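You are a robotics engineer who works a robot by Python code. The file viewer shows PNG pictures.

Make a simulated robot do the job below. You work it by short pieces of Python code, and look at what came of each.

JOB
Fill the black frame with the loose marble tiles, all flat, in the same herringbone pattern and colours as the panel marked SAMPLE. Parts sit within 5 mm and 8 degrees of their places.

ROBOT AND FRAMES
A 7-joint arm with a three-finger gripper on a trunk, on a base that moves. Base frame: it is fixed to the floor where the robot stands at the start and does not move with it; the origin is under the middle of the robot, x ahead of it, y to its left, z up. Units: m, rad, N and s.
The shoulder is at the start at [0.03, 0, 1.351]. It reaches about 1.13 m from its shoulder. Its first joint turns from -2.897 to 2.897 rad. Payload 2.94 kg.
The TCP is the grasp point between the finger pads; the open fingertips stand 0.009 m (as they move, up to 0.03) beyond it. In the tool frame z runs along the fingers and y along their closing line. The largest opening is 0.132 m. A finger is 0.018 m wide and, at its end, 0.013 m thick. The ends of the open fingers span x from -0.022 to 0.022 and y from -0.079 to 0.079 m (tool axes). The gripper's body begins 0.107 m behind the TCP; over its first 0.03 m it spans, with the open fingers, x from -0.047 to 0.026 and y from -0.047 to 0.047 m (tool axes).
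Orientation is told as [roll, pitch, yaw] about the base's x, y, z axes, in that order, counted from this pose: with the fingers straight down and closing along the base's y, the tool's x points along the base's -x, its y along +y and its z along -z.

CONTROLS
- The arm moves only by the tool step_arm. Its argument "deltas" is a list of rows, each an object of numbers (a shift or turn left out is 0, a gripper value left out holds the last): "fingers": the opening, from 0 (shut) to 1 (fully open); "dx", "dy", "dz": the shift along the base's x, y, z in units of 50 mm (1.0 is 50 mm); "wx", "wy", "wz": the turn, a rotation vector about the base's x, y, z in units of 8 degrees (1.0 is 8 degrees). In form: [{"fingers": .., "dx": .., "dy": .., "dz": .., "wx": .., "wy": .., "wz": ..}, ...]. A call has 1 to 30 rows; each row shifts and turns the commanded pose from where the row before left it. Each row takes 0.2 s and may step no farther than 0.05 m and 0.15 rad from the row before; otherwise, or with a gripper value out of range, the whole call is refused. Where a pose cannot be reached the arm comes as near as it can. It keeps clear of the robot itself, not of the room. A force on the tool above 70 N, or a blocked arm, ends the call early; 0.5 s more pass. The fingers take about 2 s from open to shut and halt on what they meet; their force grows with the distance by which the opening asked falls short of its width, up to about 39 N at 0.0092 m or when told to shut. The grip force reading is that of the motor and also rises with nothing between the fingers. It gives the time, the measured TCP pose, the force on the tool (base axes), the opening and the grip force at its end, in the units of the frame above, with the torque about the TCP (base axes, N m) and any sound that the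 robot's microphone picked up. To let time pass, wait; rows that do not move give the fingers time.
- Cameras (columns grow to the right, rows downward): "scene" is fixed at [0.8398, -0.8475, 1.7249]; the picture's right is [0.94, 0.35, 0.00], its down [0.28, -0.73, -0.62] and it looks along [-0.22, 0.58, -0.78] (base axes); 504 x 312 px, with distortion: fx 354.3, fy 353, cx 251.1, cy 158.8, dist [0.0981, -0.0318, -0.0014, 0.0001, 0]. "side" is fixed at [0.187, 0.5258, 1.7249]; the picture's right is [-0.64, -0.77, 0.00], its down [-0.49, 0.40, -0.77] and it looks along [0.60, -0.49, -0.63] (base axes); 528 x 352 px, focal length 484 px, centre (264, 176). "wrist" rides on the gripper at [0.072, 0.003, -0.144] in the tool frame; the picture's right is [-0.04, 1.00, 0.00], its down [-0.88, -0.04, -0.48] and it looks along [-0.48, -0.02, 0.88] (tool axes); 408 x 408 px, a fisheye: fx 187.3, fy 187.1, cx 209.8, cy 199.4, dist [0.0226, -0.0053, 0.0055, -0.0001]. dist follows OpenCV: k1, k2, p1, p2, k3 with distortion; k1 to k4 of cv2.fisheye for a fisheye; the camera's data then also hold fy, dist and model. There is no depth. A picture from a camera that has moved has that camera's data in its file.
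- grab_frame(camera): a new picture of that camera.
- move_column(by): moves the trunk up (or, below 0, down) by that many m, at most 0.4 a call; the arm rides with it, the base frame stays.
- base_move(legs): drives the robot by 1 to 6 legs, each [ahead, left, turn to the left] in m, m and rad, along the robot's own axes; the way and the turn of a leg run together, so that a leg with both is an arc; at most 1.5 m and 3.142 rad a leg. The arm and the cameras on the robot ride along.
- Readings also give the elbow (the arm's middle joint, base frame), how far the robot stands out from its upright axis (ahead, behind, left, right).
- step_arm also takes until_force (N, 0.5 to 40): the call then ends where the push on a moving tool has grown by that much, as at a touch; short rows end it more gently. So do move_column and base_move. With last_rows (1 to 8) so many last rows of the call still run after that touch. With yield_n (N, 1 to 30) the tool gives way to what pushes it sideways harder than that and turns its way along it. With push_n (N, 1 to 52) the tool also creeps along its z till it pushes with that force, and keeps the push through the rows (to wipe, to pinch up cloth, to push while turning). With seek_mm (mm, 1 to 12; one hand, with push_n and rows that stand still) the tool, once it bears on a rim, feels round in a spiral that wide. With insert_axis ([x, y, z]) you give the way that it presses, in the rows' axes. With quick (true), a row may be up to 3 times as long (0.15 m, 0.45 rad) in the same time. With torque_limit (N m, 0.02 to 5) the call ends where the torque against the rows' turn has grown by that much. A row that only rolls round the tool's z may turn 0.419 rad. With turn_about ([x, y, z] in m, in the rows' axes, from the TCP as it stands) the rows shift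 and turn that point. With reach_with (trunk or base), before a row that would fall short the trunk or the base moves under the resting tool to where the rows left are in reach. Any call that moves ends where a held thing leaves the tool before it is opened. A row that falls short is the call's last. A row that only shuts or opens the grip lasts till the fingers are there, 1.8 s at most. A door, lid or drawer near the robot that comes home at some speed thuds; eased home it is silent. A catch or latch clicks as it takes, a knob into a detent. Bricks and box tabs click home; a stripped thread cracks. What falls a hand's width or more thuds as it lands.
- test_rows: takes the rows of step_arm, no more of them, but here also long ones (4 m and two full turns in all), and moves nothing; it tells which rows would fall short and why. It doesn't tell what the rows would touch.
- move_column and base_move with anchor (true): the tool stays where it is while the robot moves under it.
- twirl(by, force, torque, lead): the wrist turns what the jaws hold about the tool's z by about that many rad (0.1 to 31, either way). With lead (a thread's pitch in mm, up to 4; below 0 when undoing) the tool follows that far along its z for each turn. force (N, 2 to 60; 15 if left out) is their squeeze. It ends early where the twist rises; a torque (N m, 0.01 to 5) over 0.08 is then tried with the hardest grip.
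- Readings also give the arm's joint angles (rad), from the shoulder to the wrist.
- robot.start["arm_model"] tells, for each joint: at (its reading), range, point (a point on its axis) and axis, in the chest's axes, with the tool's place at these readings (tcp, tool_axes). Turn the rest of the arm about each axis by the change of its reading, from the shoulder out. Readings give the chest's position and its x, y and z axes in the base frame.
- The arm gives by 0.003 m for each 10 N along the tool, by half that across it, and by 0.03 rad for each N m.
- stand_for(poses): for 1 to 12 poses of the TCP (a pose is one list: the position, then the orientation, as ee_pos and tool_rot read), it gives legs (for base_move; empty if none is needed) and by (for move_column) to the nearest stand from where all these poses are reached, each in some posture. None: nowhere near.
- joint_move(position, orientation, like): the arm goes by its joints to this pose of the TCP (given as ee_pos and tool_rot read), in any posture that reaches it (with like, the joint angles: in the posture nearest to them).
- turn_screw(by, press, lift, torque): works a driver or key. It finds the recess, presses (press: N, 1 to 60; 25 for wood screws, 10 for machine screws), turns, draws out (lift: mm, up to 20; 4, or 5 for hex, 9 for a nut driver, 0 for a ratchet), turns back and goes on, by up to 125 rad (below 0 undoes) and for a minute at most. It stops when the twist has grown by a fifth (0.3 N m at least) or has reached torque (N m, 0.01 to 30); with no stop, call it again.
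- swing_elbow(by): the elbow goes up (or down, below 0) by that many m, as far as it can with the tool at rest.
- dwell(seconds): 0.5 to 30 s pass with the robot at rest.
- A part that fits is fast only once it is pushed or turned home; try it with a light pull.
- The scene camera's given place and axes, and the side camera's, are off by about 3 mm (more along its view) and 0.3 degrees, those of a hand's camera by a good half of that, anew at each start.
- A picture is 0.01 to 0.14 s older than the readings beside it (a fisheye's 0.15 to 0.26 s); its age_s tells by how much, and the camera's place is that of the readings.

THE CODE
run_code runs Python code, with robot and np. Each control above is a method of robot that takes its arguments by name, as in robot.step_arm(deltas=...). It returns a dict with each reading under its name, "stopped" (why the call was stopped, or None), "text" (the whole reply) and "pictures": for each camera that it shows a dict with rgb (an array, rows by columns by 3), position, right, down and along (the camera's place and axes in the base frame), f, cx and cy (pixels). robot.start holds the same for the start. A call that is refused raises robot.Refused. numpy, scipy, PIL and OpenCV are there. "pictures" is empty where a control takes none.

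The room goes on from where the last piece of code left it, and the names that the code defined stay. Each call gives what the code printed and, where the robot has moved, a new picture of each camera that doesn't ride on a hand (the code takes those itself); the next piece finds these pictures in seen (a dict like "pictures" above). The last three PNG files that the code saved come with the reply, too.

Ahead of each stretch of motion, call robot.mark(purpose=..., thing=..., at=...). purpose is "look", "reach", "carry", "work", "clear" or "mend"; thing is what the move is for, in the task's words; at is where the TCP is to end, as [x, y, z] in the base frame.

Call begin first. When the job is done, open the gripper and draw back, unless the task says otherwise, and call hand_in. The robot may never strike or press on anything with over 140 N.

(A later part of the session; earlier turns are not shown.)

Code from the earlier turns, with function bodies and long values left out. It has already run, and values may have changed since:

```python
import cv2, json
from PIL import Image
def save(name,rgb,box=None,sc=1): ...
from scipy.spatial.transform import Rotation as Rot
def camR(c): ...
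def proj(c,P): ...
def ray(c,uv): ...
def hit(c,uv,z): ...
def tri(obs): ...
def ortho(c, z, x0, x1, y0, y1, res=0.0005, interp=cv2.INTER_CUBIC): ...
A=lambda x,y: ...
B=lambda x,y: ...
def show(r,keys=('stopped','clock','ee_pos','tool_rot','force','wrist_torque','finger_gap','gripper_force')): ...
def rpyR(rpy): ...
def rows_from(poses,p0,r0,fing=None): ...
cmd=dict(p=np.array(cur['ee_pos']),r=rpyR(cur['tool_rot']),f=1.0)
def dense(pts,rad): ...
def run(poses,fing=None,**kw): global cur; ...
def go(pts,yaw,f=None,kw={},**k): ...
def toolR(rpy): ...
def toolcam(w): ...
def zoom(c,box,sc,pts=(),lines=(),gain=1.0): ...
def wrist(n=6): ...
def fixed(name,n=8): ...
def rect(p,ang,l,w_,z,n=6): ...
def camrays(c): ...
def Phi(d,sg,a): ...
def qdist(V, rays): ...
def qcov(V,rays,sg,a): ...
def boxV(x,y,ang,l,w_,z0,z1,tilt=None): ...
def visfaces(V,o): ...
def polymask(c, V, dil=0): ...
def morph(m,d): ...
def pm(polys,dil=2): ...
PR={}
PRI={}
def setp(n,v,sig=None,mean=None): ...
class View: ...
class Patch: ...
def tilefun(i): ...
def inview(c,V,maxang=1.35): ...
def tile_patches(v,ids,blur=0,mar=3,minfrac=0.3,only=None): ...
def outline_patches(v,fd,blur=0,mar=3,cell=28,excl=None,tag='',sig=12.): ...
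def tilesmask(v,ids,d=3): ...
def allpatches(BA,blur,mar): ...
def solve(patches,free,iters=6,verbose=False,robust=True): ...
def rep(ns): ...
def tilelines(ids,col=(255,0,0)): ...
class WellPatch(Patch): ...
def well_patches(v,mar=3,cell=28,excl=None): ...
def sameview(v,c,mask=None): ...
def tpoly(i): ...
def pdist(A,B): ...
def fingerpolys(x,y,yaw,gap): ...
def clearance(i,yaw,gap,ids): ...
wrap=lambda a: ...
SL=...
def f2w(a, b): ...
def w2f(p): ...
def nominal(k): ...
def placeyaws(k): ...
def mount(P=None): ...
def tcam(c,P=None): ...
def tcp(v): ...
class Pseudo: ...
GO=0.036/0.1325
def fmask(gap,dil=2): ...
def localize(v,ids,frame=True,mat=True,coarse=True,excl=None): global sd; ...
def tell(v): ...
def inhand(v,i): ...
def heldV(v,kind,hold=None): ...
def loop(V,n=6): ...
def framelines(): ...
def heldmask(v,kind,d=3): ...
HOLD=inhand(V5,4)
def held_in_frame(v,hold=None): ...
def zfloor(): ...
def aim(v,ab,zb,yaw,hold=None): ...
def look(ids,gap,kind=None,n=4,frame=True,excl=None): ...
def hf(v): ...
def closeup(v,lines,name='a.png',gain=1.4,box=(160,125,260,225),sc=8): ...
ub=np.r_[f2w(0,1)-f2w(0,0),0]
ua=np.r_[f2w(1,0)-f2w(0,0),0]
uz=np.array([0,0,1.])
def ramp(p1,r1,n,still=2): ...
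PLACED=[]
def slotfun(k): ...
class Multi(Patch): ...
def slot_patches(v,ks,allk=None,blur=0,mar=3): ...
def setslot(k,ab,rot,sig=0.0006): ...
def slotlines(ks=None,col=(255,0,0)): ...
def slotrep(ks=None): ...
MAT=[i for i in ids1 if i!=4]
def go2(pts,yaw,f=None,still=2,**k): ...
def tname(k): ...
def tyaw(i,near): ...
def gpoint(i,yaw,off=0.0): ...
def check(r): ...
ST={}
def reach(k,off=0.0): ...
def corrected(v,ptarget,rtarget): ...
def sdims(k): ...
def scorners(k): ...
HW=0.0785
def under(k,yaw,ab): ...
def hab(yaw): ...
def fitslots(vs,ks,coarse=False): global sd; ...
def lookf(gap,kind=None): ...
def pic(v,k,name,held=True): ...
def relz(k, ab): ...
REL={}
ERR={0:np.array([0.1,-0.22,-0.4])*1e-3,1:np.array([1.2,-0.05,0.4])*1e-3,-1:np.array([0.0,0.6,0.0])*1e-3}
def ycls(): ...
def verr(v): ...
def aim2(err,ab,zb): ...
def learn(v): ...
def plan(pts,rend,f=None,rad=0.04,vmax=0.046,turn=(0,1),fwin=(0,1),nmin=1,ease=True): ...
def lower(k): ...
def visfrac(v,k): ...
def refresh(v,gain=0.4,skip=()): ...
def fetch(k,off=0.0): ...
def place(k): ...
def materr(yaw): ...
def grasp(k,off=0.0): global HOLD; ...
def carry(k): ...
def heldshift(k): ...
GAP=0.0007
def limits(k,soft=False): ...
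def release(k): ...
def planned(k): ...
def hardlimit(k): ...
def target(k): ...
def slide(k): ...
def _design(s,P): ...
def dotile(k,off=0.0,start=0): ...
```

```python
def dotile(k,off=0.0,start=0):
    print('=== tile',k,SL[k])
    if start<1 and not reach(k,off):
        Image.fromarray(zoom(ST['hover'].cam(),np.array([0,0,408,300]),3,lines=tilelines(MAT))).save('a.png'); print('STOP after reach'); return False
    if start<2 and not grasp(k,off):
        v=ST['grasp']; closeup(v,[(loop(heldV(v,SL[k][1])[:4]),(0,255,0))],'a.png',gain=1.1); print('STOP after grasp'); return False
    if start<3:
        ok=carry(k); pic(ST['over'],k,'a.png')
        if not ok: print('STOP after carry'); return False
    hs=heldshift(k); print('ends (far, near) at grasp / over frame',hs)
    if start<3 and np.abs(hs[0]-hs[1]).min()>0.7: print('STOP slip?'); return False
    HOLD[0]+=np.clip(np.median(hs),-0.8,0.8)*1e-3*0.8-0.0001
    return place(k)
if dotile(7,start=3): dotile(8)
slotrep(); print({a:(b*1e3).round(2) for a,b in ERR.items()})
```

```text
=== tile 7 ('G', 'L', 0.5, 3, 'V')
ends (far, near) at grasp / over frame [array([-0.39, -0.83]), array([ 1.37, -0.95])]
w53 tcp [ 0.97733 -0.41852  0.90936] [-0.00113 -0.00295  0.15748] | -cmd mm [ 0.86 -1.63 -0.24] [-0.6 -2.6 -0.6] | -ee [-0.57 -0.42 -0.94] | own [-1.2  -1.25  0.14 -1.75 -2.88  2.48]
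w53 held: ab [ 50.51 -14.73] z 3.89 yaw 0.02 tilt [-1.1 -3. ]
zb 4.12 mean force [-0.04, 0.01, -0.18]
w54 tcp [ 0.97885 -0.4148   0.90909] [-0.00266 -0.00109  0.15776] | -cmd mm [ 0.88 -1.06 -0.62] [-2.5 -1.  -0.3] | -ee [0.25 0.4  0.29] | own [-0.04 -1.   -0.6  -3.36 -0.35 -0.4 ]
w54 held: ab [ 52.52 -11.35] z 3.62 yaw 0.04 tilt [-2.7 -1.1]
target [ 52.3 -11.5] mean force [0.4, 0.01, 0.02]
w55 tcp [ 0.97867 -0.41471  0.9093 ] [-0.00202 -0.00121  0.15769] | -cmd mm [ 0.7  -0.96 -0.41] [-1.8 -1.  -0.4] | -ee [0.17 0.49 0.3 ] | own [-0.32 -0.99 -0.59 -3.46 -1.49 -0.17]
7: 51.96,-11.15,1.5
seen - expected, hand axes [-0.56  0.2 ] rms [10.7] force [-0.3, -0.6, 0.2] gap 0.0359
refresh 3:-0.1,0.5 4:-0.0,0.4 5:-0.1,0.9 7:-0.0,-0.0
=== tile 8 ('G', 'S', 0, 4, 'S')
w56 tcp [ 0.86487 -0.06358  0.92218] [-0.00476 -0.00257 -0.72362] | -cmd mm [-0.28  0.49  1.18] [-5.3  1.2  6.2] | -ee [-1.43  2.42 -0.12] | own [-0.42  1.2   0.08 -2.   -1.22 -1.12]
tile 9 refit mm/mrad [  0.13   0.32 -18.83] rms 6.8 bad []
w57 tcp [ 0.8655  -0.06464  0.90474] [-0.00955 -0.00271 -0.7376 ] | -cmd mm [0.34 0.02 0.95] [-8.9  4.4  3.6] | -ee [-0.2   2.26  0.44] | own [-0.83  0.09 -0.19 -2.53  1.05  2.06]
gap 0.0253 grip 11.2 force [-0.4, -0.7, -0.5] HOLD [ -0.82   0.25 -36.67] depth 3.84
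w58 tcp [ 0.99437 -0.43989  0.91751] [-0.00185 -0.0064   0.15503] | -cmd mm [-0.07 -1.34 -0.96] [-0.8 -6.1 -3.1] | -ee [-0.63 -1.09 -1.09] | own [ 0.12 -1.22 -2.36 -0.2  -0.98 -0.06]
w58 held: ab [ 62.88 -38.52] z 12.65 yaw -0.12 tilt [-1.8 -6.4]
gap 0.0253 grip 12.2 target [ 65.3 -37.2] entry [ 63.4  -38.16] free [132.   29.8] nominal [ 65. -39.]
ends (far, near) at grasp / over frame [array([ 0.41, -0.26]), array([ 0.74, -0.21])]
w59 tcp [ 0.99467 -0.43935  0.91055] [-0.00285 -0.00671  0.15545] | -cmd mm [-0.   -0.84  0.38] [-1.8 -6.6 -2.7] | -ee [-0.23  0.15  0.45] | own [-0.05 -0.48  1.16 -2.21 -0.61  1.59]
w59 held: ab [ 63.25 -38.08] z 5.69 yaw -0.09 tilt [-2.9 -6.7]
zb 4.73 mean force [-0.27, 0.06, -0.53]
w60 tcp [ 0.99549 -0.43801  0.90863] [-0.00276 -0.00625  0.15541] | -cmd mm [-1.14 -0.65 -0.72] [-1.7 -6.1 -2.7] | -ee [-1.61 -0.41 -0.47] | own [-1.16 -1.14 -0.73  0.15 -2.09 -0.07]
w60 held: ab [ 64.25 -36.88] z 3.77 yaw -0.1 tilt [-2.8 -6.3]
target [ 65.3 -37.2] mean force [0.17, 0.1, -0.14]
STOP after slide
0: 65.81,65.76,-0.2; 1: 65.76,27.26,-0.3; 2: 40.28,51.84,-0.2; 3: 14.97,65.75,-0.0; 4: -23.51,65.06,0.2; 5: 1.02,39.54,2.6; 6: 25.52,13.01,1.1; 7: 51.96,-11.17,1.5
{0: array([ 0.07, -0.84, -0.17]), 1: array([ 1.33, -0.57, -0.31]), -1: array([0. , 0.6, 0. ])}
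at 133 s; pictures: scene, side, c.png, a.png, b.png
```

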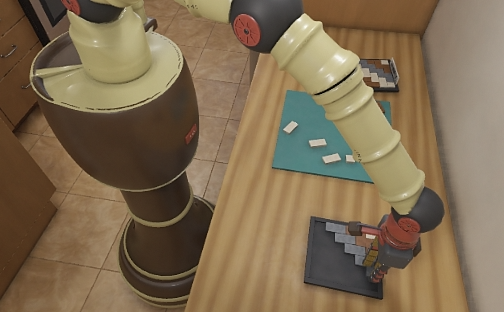

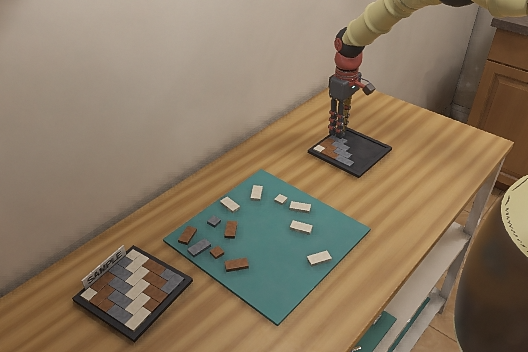

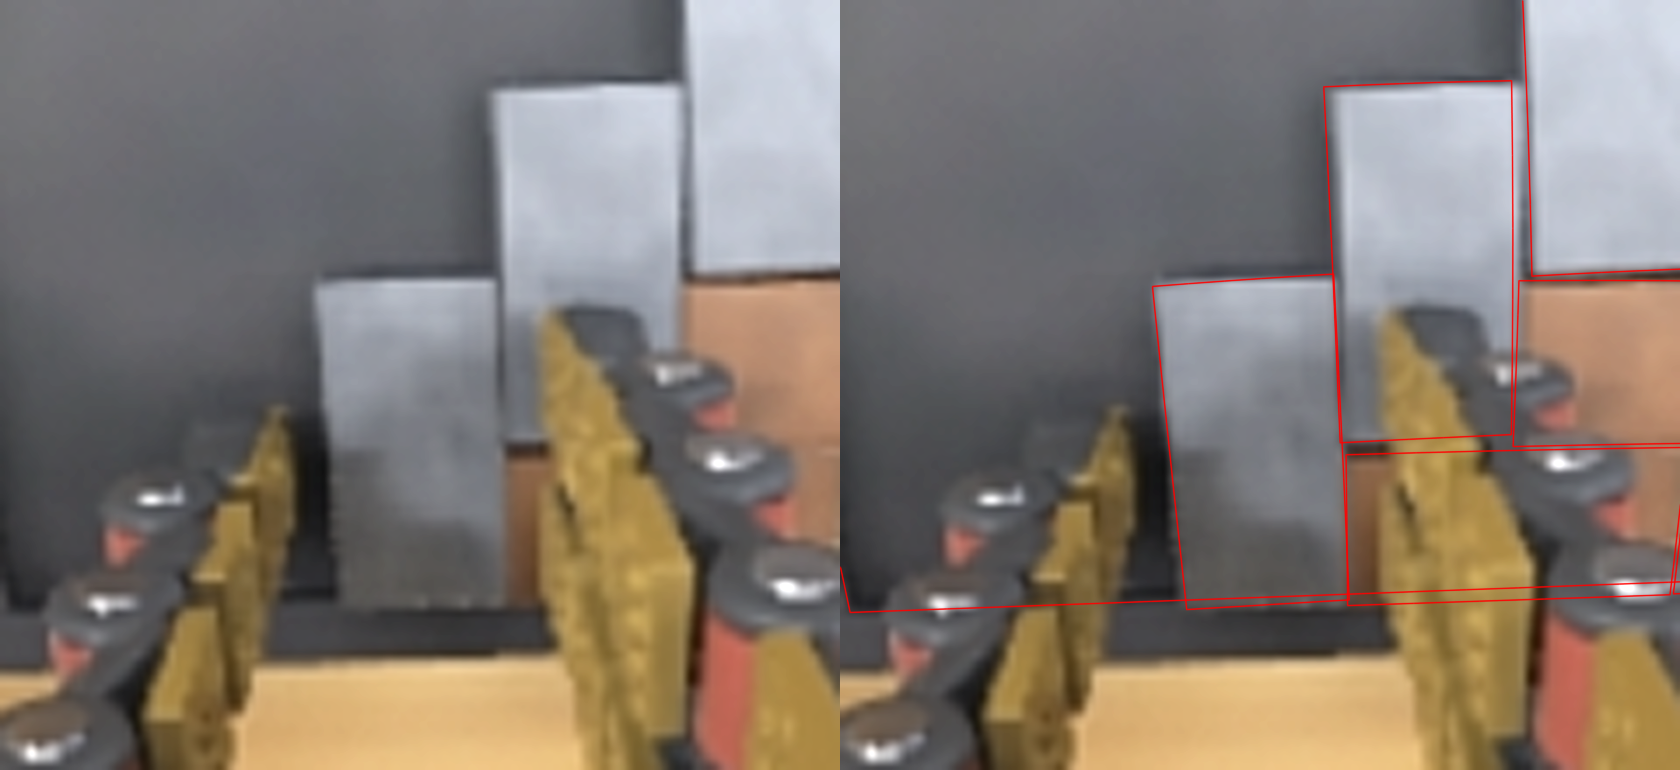

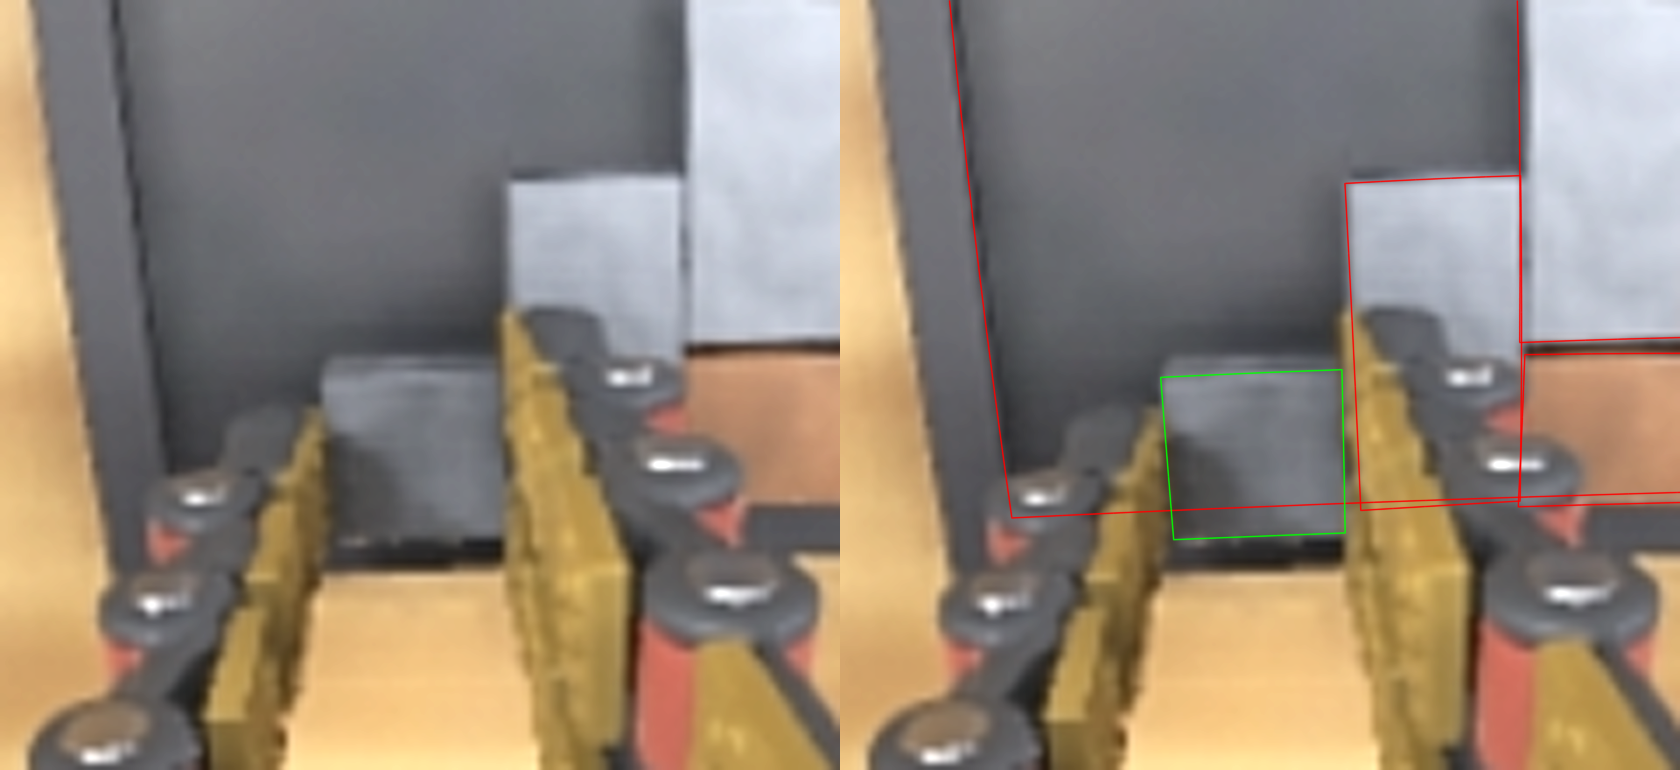

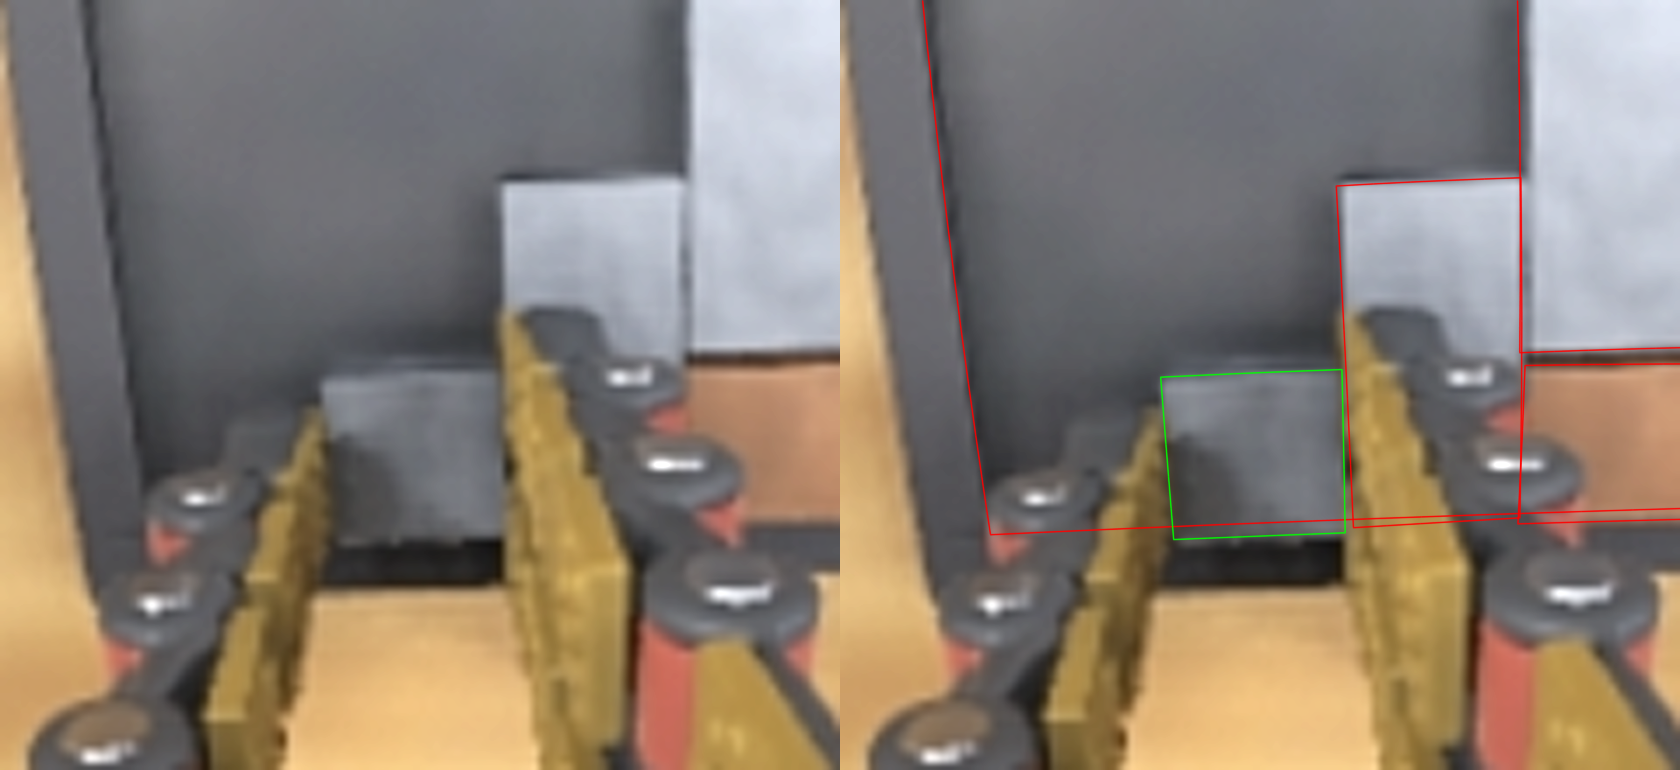

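```python
def release(k,corr=True):
    v0=ST['low']; ab,z,ang,_=held_in_frame(v0); t=target(k)[0]
    d=np.zeros(3)
    if corr:
        dab=t-ab; dab=np.where(np.abs(dab)>0.0005,dab*0.6,0); dz=ST['zb']-z; dz=dz*0.7 if dz>0.0004 else 0
        d=dab[0]*ua+dab[1]*ub+dz*uz; ab=ab+dab
    robot.mark(purpose='clear',thing=tname(k),at=list(cmd['p']+d))
    p1=cmd['p']+d
    r=run([(p1,cmd['r'])]*3,[None,GO,GO]) if d.any() else run([(p1,cmd['r'])]*2,[GO]*2); check(r)
    v=lookf(r['finger_gap']); ST['rel']=v; tell(v)
    setslot(k,ab,np.radians((ang+45)%90-45)); ps=fitslots([v],[k],True)
    m=np.array([PR[f's{k}a'],PR[f's{k}b']]); d=Rot.from_euler('z',-(ST['yp']-PR['fa'])).apply(np.r_[m-ab,0])[:2]
    REL[k]=dict(ab=ab,m=m,d=d,v=v,z=z)
    slotrep([k]); print('seen - expected, hand axes',(d*1e3).round(2),'rms',[round(float(p.rms),1) for p in ps],'force',r['force'],'gap',r['finger_gap'])
    return np.abs(d).max()<0.0013 and abs(PR[f's{k}r'])<0.05
def slide(k):
    t,e,lo,hi=target(k); v=ST['low']; pc,rc=aim2(0.6*verr(v)+0.4*ERR[ycls()],t,ST['zb'])
    n=2 if np.linalg.norm(pc-cmd['p'])>0.001 else 1
    r=run(ramp(pc,rc,n,2)); check(r)
    v=lookf(0.024,SL[k][1]); ST['low']=v; tell(v); hf(v); print('target',(t*1e3).round(2),'mean force',r.get('mean force'))
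    ab,z,_,_=held_in_frame(v); f=np.abs(r.get('mean force',r['force'])).max()<1.5
    if f: learn(v)
    return -0.0013<z-ST['zb']<0.0013 and (ab-t).min()>-0.0014 and (ab-t).max()<0.0012 and (hardlimit(k)-ab).min()>-0.0002 and (ab-lo).min()>0.0008 and f
def refresh(v,gain=0.5,vis=0.62):
    ks=[k for k in PLACED if visfrac(v,k)>vis]
    if not ks: return
    old=dict(PR)
    for k in ks:
        for n,sg in zip(slotfun(k)[1],(0.0003,0.0003,0.01)): PRI[n]=(PR[n],sg)
    fitslots([v],ks); fitslots([v],ks); msg=[]
    for k in ks:
        d=[PR[n]-old[n] for n in slotfun(k)[1]]; msg.append(f'{k}:{d[0]*1e3:.1f},{d[1]*1e3:.1f}')
        gk=0.85 if max(abs(d[0]),abs(d[1]))>0.0008 else gain
        for n,dd in zip(slotfun(k)[1],d): PR[n]=old[n]+gk*dd
    print('refresh',' '.join(msg))
print(release(8)); refresh(ST['rel']); pic(ST['rel'],8,'c.png',False); slotrep()
print([np.round(x*1e3,2) for x in target(9)])
def topview(v,name='b.png',lines=True,res=0.0002):
    c=v.cam(); z=zfloor()+PR['th']; n=int(0.2/res); aa=0.1-np.arange(n)*res; A_,B_=np.meshgrid(aa,aa,indexing='ij')
    P=np.r_[f2w(0,0),z]+A_.ravel()[:,None]*ua+B_.ravel()[:,None]*ub; uv=proj(c,P).astype(np.float32)
    im=cv2.remap(c['rgb'],uv[:,0].reshape(n,n),uv[:,1].reshape(n,n),cv2.INTER_CUBIC); im=np.clip(im*1.25,0,255).astype(np.uint8)
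    if lines:
        for k in PLACED:
            C=scorners(k); cv2.polylines(im,[np.round(np.c_[(0.1-C[:,1])/res,(0.1-C[:,0])/res]*16).astype(np.int32)],True,(255,0,0),1,cv2.LINE_AA,4)
    if name: Image.fromarray(im).save(name)
    return im
_=topview(ST['rel'])
```

```text
w61 tcp [ 0.99645 -0.43782  0.91   ] [-0.00141 -0.00576  0.15518] | -cmd mm [-0.8  -0.55 -0.03] [-0.5 -5.4 -2.9] | -ee [-0.05  0.58 -1.2 ] | own [ 0.6  -1.01 -1.12 -0.92 -2.83  0.41]
8: 65.45,-36.62,2.8
seen - expected, hand axes [0.57 0.25] rms [9.3] force [-0.7, -0.4, -0.5] gap 0.036
True
refresh 0:-0.2,0.3 2:0.0,1.0 3:-0.2,0.3 4:-0.1,0.2 5:-0.0,0.1 6:0.2,1.3 7:-0.1,0.1 8:0.1,0.0
0: 65.71,65.92,0.5; 1: 65.76,27.26,-0.3; 2: 40.28,52.70,0.3; 3: 14.86,65.91,0.3; 4: -23.56,65.15,0.2; 5: 1.00,39.59,2.7; 6: 25.73,14.09,0.6; 7: 51.93,-11.12,0.9; 8: 65.48,-36.60,2.9
[array([ 65.3 , -64.11]), array([ 63.4 , -64.11]), array([-66., -66.]), array([ 66.  , -62.22])]
at 134 s; pictures: scene, side, c.png, b.png
```

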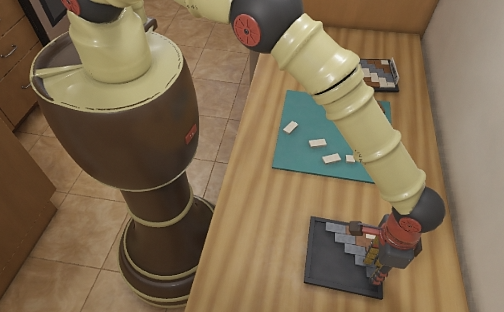

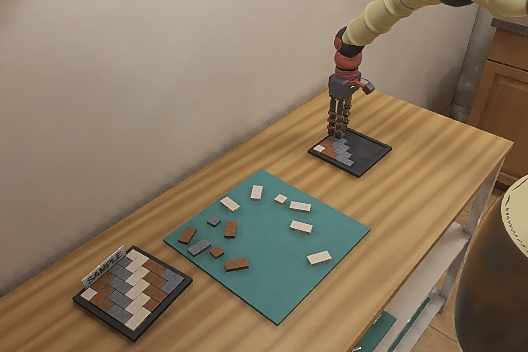

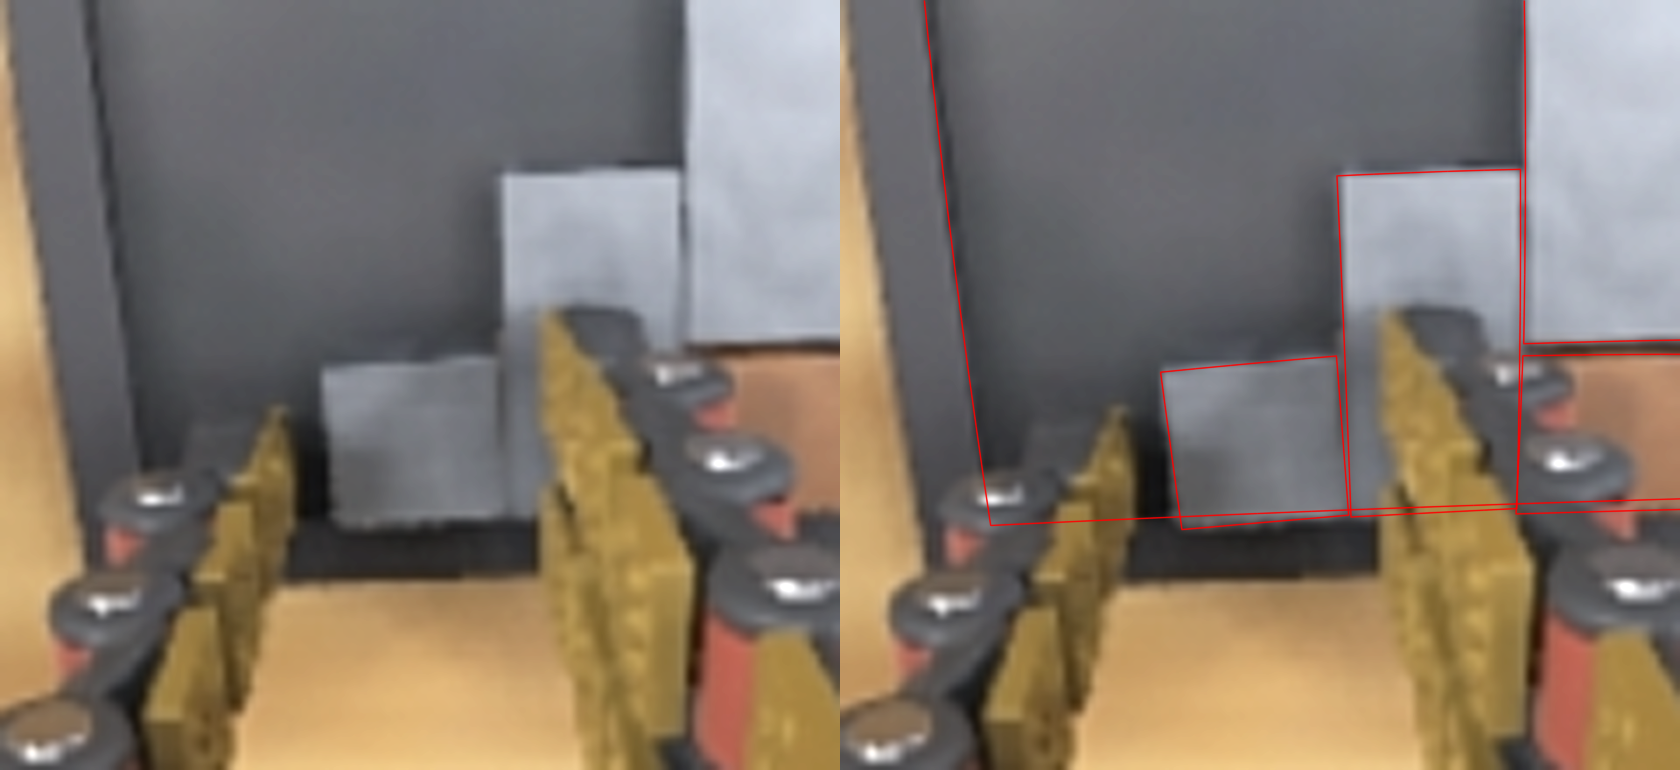

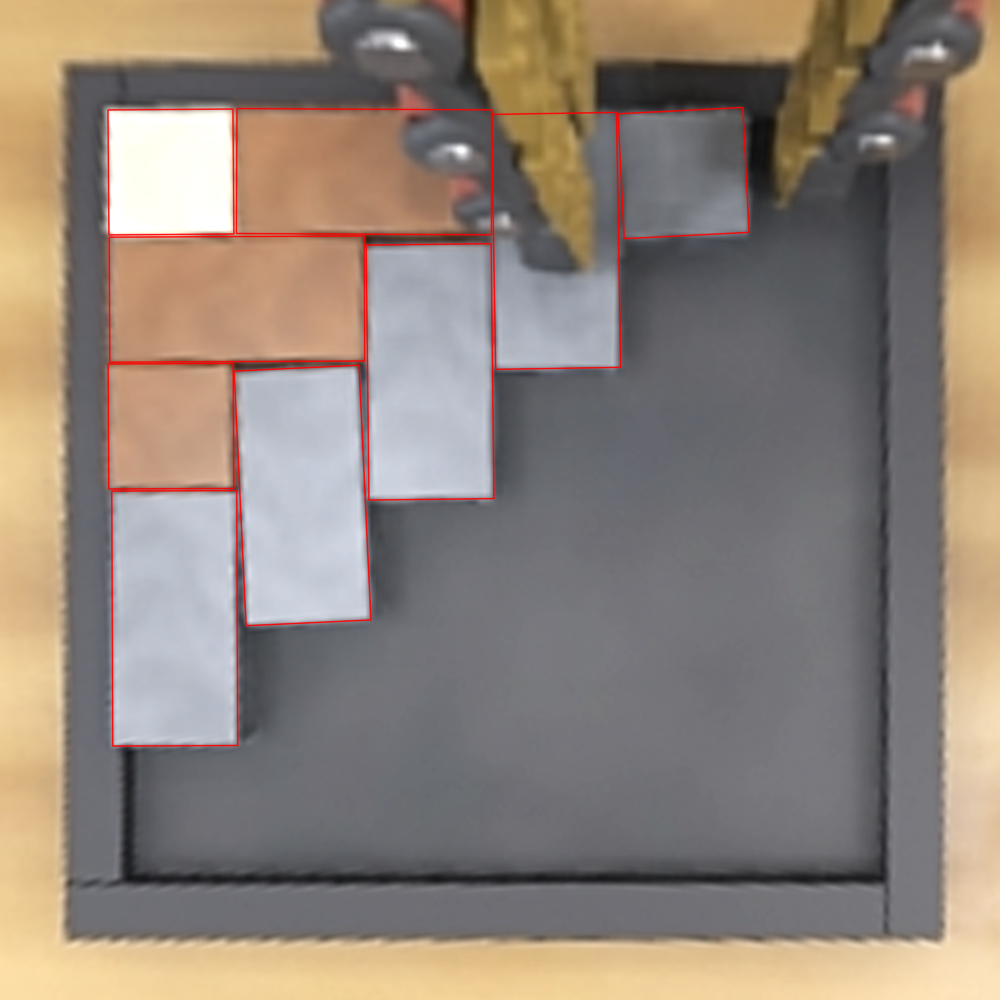

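```python
def place(k):
    ok=lower(k); pic(ST['low'],k,'b.png')
    if not ok: print('STOP after lower'); return False
    ab,z,_,_=held_in_frame(ST['low']); t=target(k)[0]
    if np.abs(ab-t).max()>0.0007 or not -0.001<z-ST['zb']<0.0006:
        ok=slide(k); pic(ST['low'],k,'b.png')
        if not ok: print('STOP after slide'); return False
    ok=release(k); refresh(ST['rel']); pic(ST['rel'],k,'c.png',False); return ok
print(dotile(9))
slotrep(); print({a:(b*1e3).round(2) for a,b in ERR.items()})
```

```text
=== tile 9 ('W', 'S', 0, 5, 'S')
w62 tcp [ 0.88448 -0.10268  0.92097] [ 0.0001  -0.00156  0.26611] | -cmd mm [-0.26  0.38 -0.03] [ 0.5 -1.5  1.9] | -ee [-0.82  1.72  0.07] | own [-0.59 -0.39  0.06  0.74 -1.37  2.65]
tile 21 refit mm/mrad [ 0.17  0.01 20.51] rms 9.4 bad []
w63 tcp [ 0.8841  -0.10397  0.90496] [-0.00199 -0.0013   0.27477] | -cmd mm [-0.56 -1.01  0.85] [-1.6 -1.8 -1.8] | -ee [-1.6   0.13  1.26] | own [-0.07 -1.79  0.36  0.49  0.64  1.78]
gap 0.025 grip 11.8 force [-0.8, -0.4, 1.1] HOLD [  0.91   0.25 -36.89] depth 3.62
w64 tcp [ 0.99669 -0.46584  0.91864] [-0.00799 -0.00341  0.16335] | -cmd mm [-0.67 -1.3  -0.12] [-7.3 -4.1  5.2] | -ee [-1.91 -1.04 -1.06] | own [-1.82  0.07 -0.64 -4.31 -2.24  1.16]
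w64 held: ab [ 62.72 -64.73] z 13.56 yaw 0.36 tilt [-8.  -3.4]
gap 0.025 grip 11.7 target [ 65.3  -64.11] entry [ 63.4  -64.11] free [132.    3.8] nominal [ 65. -65.]
ends (far, near) at grasp / over frame [array([ 0.06, -0.46]), array([ 0.02, -0.61])]
w65 tcp [ 0.99752 -0.46585  0.91063] [-0.00395 -0.00617  0.16141] | -cmd mm [-0.33 -1.41  0.58] [-2.9 -6.2  3.3] | -ee [-1.68  0.75 -0.67] | own [-1.29 -0.34 -0.03 -0.98 -1.91 -1.49]
w65 held: ab [ 63.37 -64.73] z 5.55 yaw 0.25 tilt [-4.  -6.2]
zb 4.51 mean force [0.23, 0.01, -0.36]
w66 tcp [ 0.99915 -0.46473  0.91006] [-0.00769 -0.00347  0.1629 ] | -cmd mm [-0.64 -0.93  0.83] [-7.  -4.2  4.8] | -ee [-0.95  0.07  0.86] | own [-2.16  0.87 -0.22 -3.09 -2.85 -0.04]
w66 held: ab [ 65.05 -64.02] z 4.98 yaw 0.33 tilt [-7.7 -3.5]
target [ 65.3  -64.11] mean force [0.54, -0.13, -0.66]
w67 tcp [ 0.99939 -0.46538  0.90969] [-0.00588 -0.00165  0.16267] | -cmd mm [-0.39 -1.58  0.46] [-5.5 -2.1  4.6] | -ee [-0.61  0.22 -0.11] | own [ 0.98 -0.08 -0.46 -4.46 -0.5   0.45]
9: 64.59,-64.69,3.1
seen - expected, hand axes [-0.47 -0.67] rms [12.4] force [0.2, -0.4, -1.2] gap 0.0358
refresh 0:-0.0,0.3 1:0.0,0.6 2:-0.0,0.4 3:-0.1,0.3 4:-0.0,0.2 5:0.1,0.3 6:0.1,0.5 7:0.1,0.5 9:-0.0,-0.0
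False
0: 65.70,66.08,0.5; 1: 65.79,27.56,0.2; 2: 40.26,52.88,0.3; 3: 14.83,66.08,0.6; 4: -23.58,65.27,0.3; 5: 1.03,39.74,2.8; 6: 25.79,14.32,0.6; 7: 51.96,-10.87,0.9; 8: 65.48,-36.60,2.9; 9: 64.59,-64.69,3.2
{0: array([-0.18, -0.97,  0.22]), 1: array([ 1.33, -0.57, -0.31]), -1: array([0. , 0.6, 0. ])}
at 148 s; pictures: scene, side, a.png, b.png, c.png
```

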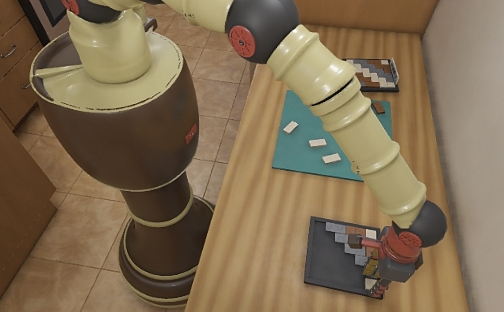

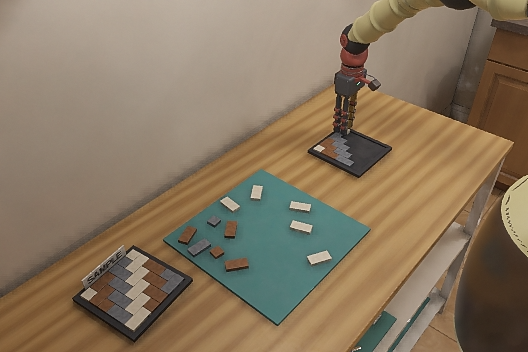

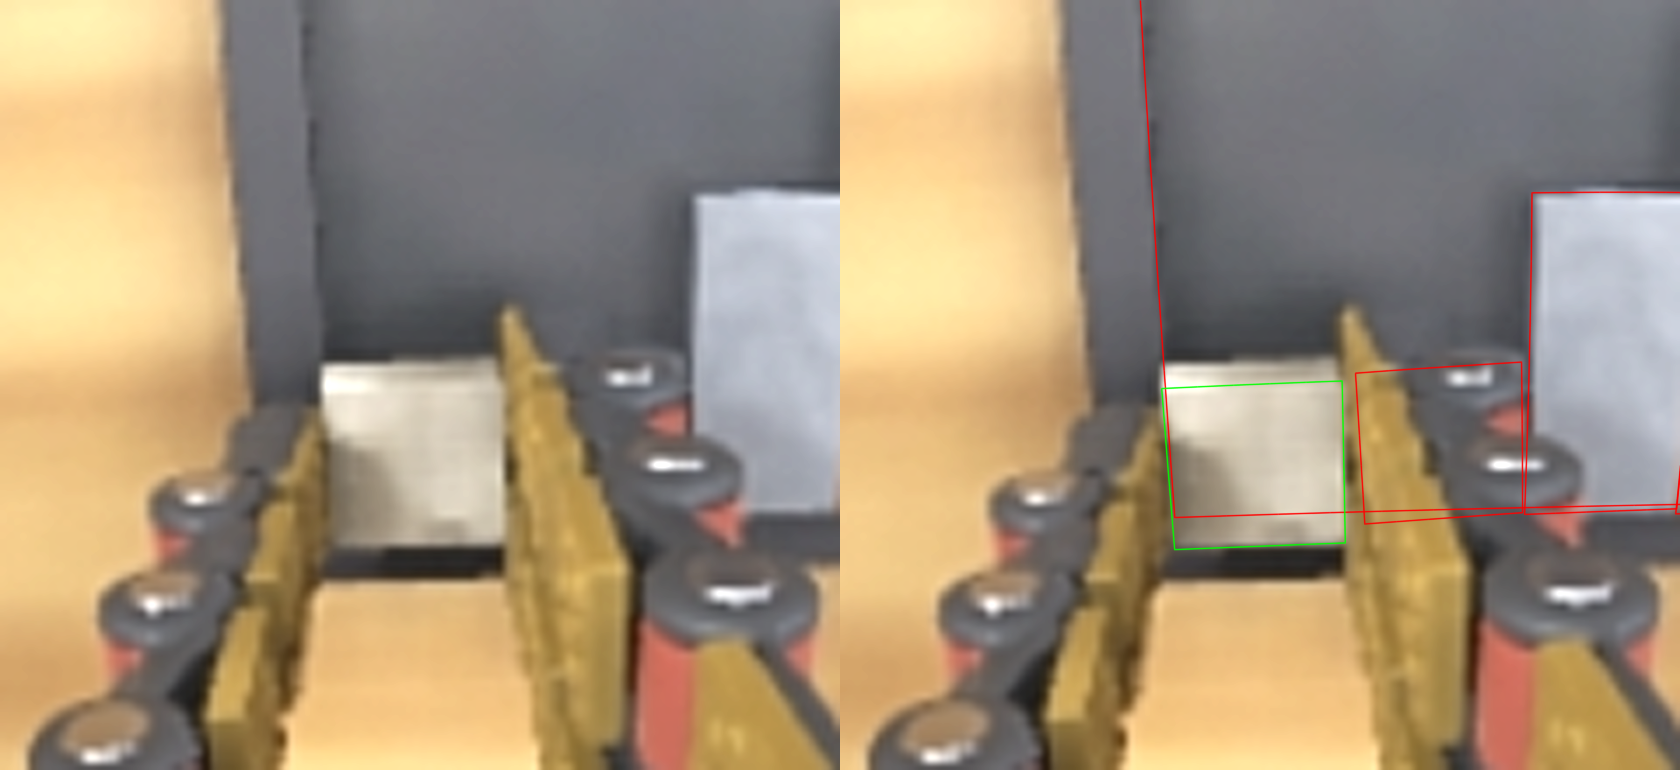

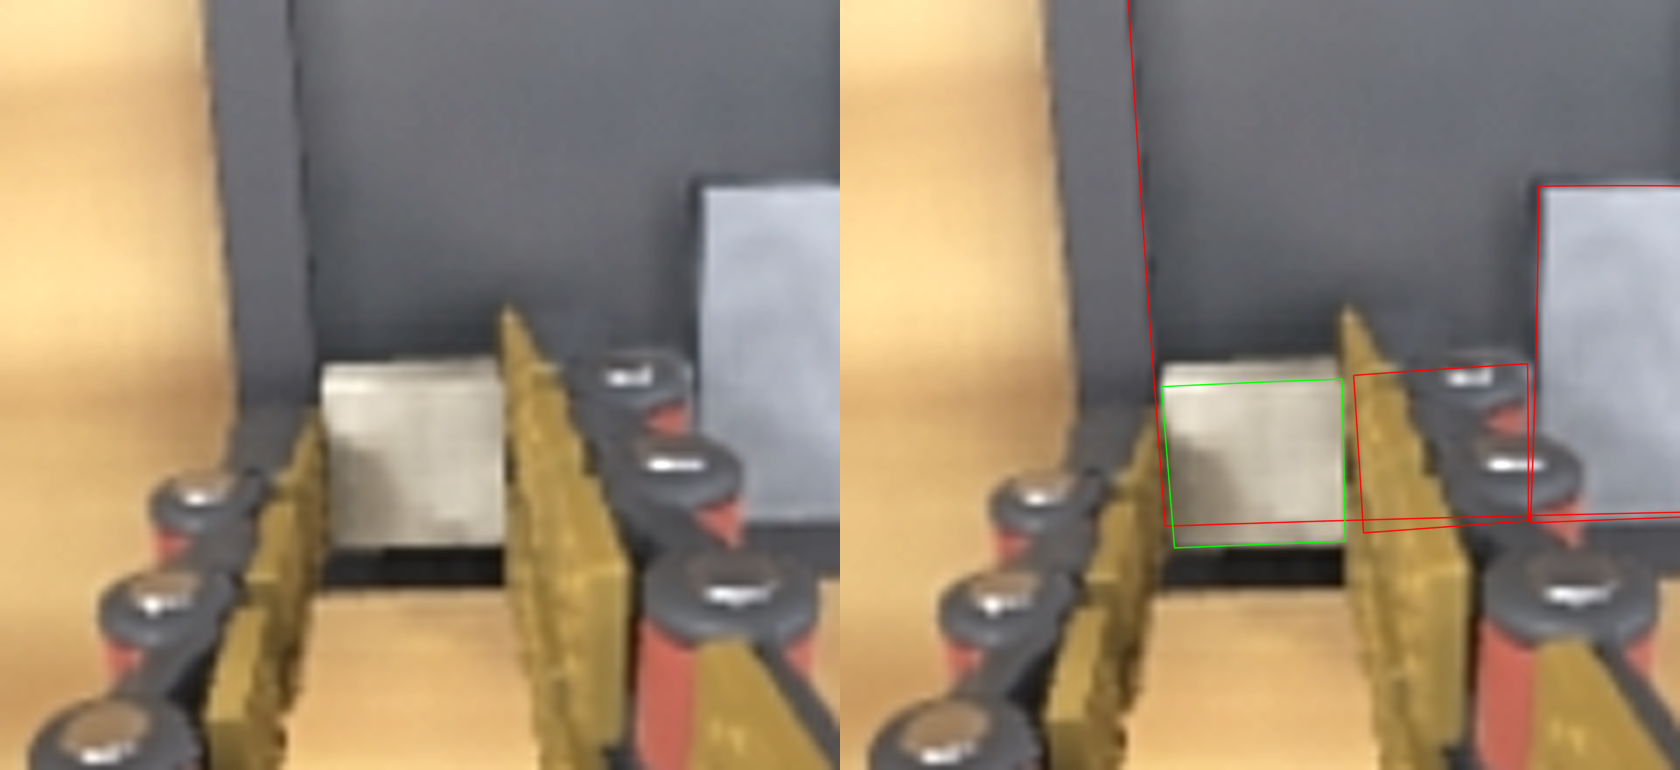

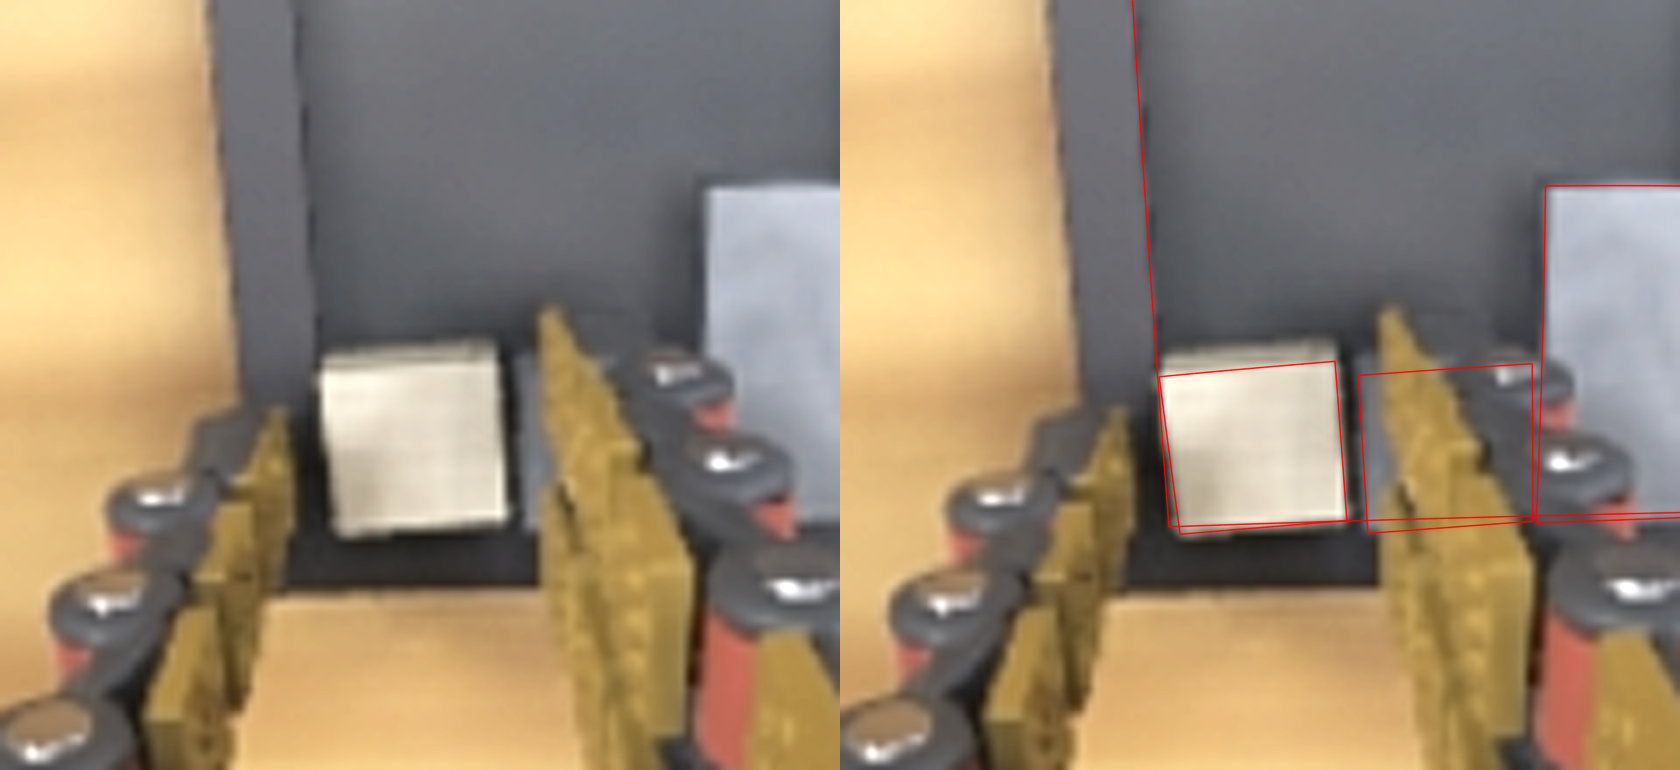

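```python
ERR[1]=np.array([0.9,-1.05,0.2])*1e-3
def release(k,corr=True):
    v0=ST['low']; ab,z,ang,_=held_in_frame(v0); t=target(k)[0]
    d=np.zeros(3)
    if corr:
        dab=t-ab; dab=np.where(np.abs(dab)>0.0005,dab*0.6,0); dz=ST['zb']-z; dz=dz*0.7 if dz>0.0004 else 0
        d=dab[0]*ua+dab[1]*ub+dz*uz; ab=ab+dab
    robot.mark(purpose='clear',thing=tname(k),at=list(cmd['p']+d))
    p1=cmd['p']+d
    r=run([(p1,cmd['r'])]*3,[None,GO,GO]) if d.any() else run([(p1,cmd['r'])]*2,[GO]*2); check(r)
    v=lookf(r['finger_gap']); ST['rel']=v; tell(v)
    setslot(k,ab,np.radians((ang+45)%90-45)); ps=fitslots([v],[k],True)
    m=np.array([PR[f's{k}a'],PR[f's{k}b']]); d=Rot.from_euler('z',-(ST['yp']-PR['fa'])).apply(np.r_[m-ab,0])[:2]
    REL[k]=dict(ab=ab,m=m,d=d,v=v,z=z)
    slotrep([k]); print('seen - expected, hand axes',(d*1e3).round(2),'rms',[round(float(p.rms),1) for p in ps],'force',r['force'],'gap',r['finger_gap'])
    return np.abs(d).max()<0.0013 and abs(PR[f's{k}r'])<0.065
print(dotile(10))
slotrep(); print({a:(b*1e3).round(2) for a,b in ERR.items()})
```

```text
=== tile 10 ('W', 'L', 1, 4.5, 'H')
w68 tcp [ 0.77484 -0.07562  0.92053] [-0.00298  0.00114  0.52463] | -cmd mm [-1.23 -0.66 -0.47] [-3.2 -0.5  3.1] | -ee [-0.86  0.38  1.33] | own [-0.36  0.27  0.   -1.24 -0.51  1.57]
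tile 16 refit mm/mrad [ 0.1  -0.05  3.54] rms 11.6 bad []
w69 tcp [ 0.77679 -0.07453  0.90492] [-0.00272  0.00561  0.52476] | -cmd mm [ 0.46 -0.2   0.75] [-5.2  3.5  1.1] | -ee [-0.71  2.57  1.52] | own [ 2.37  0.44  0.4  -3.01  8.03  1.23]
gap 0.0255 grip 11.4 force [0.2, 0.0, 0.8] HOLD [ -0.59   0.25 -36.85] depth 3.66
w70 tcp [ 0.96783 -0.45766  0.91778] [-0.00215 -0.00602  1.73077] | -cmd mm [-0.93 -2.93 -0.56] [ 6.3 -0.7  1.9] | -ee [-0.47 -1.56 -0.22] | own [ 0.27 -2.82 -1.16  3.47  1.83 -0.43]
w70 held: ab [ 34.29 -52.47] z 12.73 yaw 90.16 tilt [-2.2 -6. ]
gap 0.0255 grip 11.4 target [ 39.9  -51.13] entry [ 36.32 -51.13] free [104.9   3.7] nominal [ 39. -52.]
ends (far, near) at grasp / over frame [array([ 0.82, -1.07]), array([ 0.65, -1.47])]
w71 tcp [ 0.9685  -0.45628  0.90889] [-0.00415 -0.00516  1.73004] | -cmd mm [-0.77 -2.   -0.95] [ 5.8 -2.8  1.1] | -ee [-0.3   1.02 -0.81] | own [ 0.18 -0.07 -2.3   2.02 -1.84 -0.14]
w71 held: ab [ 35.25 -51.52] z 3.84 yaw 90.12 tilt [-4.2 -5.2]
zb 4.55 mean force [0.2, -0.31, -0.35]
w72 tcp [ 0.97348 -0.45403  0.90986] [-0.00241 -0.00524  1.72997] | -cmd mm [ 0.06 -0.79 -0.33] [ 5.6 -1.   1.1] | -ee [-0.32  0.27 -0.14] | own [ 0.41 -0.59 -0.72  1.8   0.41 -0.93]
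w72 held: ab [ 40.46 -50.07] z 4.82 yaw 90.12 tilt [-2.4 -5.2]
target [ 39.9  -51.13] mean force [-0.76, -0.22, -0.6]
w73 tcp [ 0.97361 -0.45464  0.90957] [-0.00206 -0.0072   1.72988] | -cmd mm [ 0.42 -0.72 -0.63] [ 7.4 -0.4  1. ] | -ee [-0.29  0.06 -0.53] | own [ 0.53 -1.07 -1.06  2.8   0.33 -0.89]
10: 38.94,-49.48,-0.7
seen - expected, hand axes [1.23 1.19] rms [13.4] force [0.6, 0.2, 0.1] gap 0.0361
refresh 0:0.0,0.4 1:-0.0,0.7 2:0.0,0.2 3:-0.0,0.3 7:-0.0,0.4 9:1.1,-0.0 10:0.0,0.1
True
0: 65.72,66.30,0.2; 1: 65.77,27.92,0.1; 2: 40.27,52.99,0.7; 3: 14.81,66.25,0.4; 4: -23.58,65.27,0.3; 5: 1.03,39.74,2.8; 6: 25.79,14.32,0.6; 7: 51.96,-10.68,0.9; 8: 65.48,-36.60,2.9; 9: 65.50,-64.73,-0.0; 10: 38.94,-49.43,-0.7
{0: array([-0.18, -0.97,  0.22]), 1: array([ 0.38, -1.16, -0.15]), -1: array([0. , 0.6, 0. ])}
at 162 s; pictures: scene, side, a.png, b.png, c.png
```

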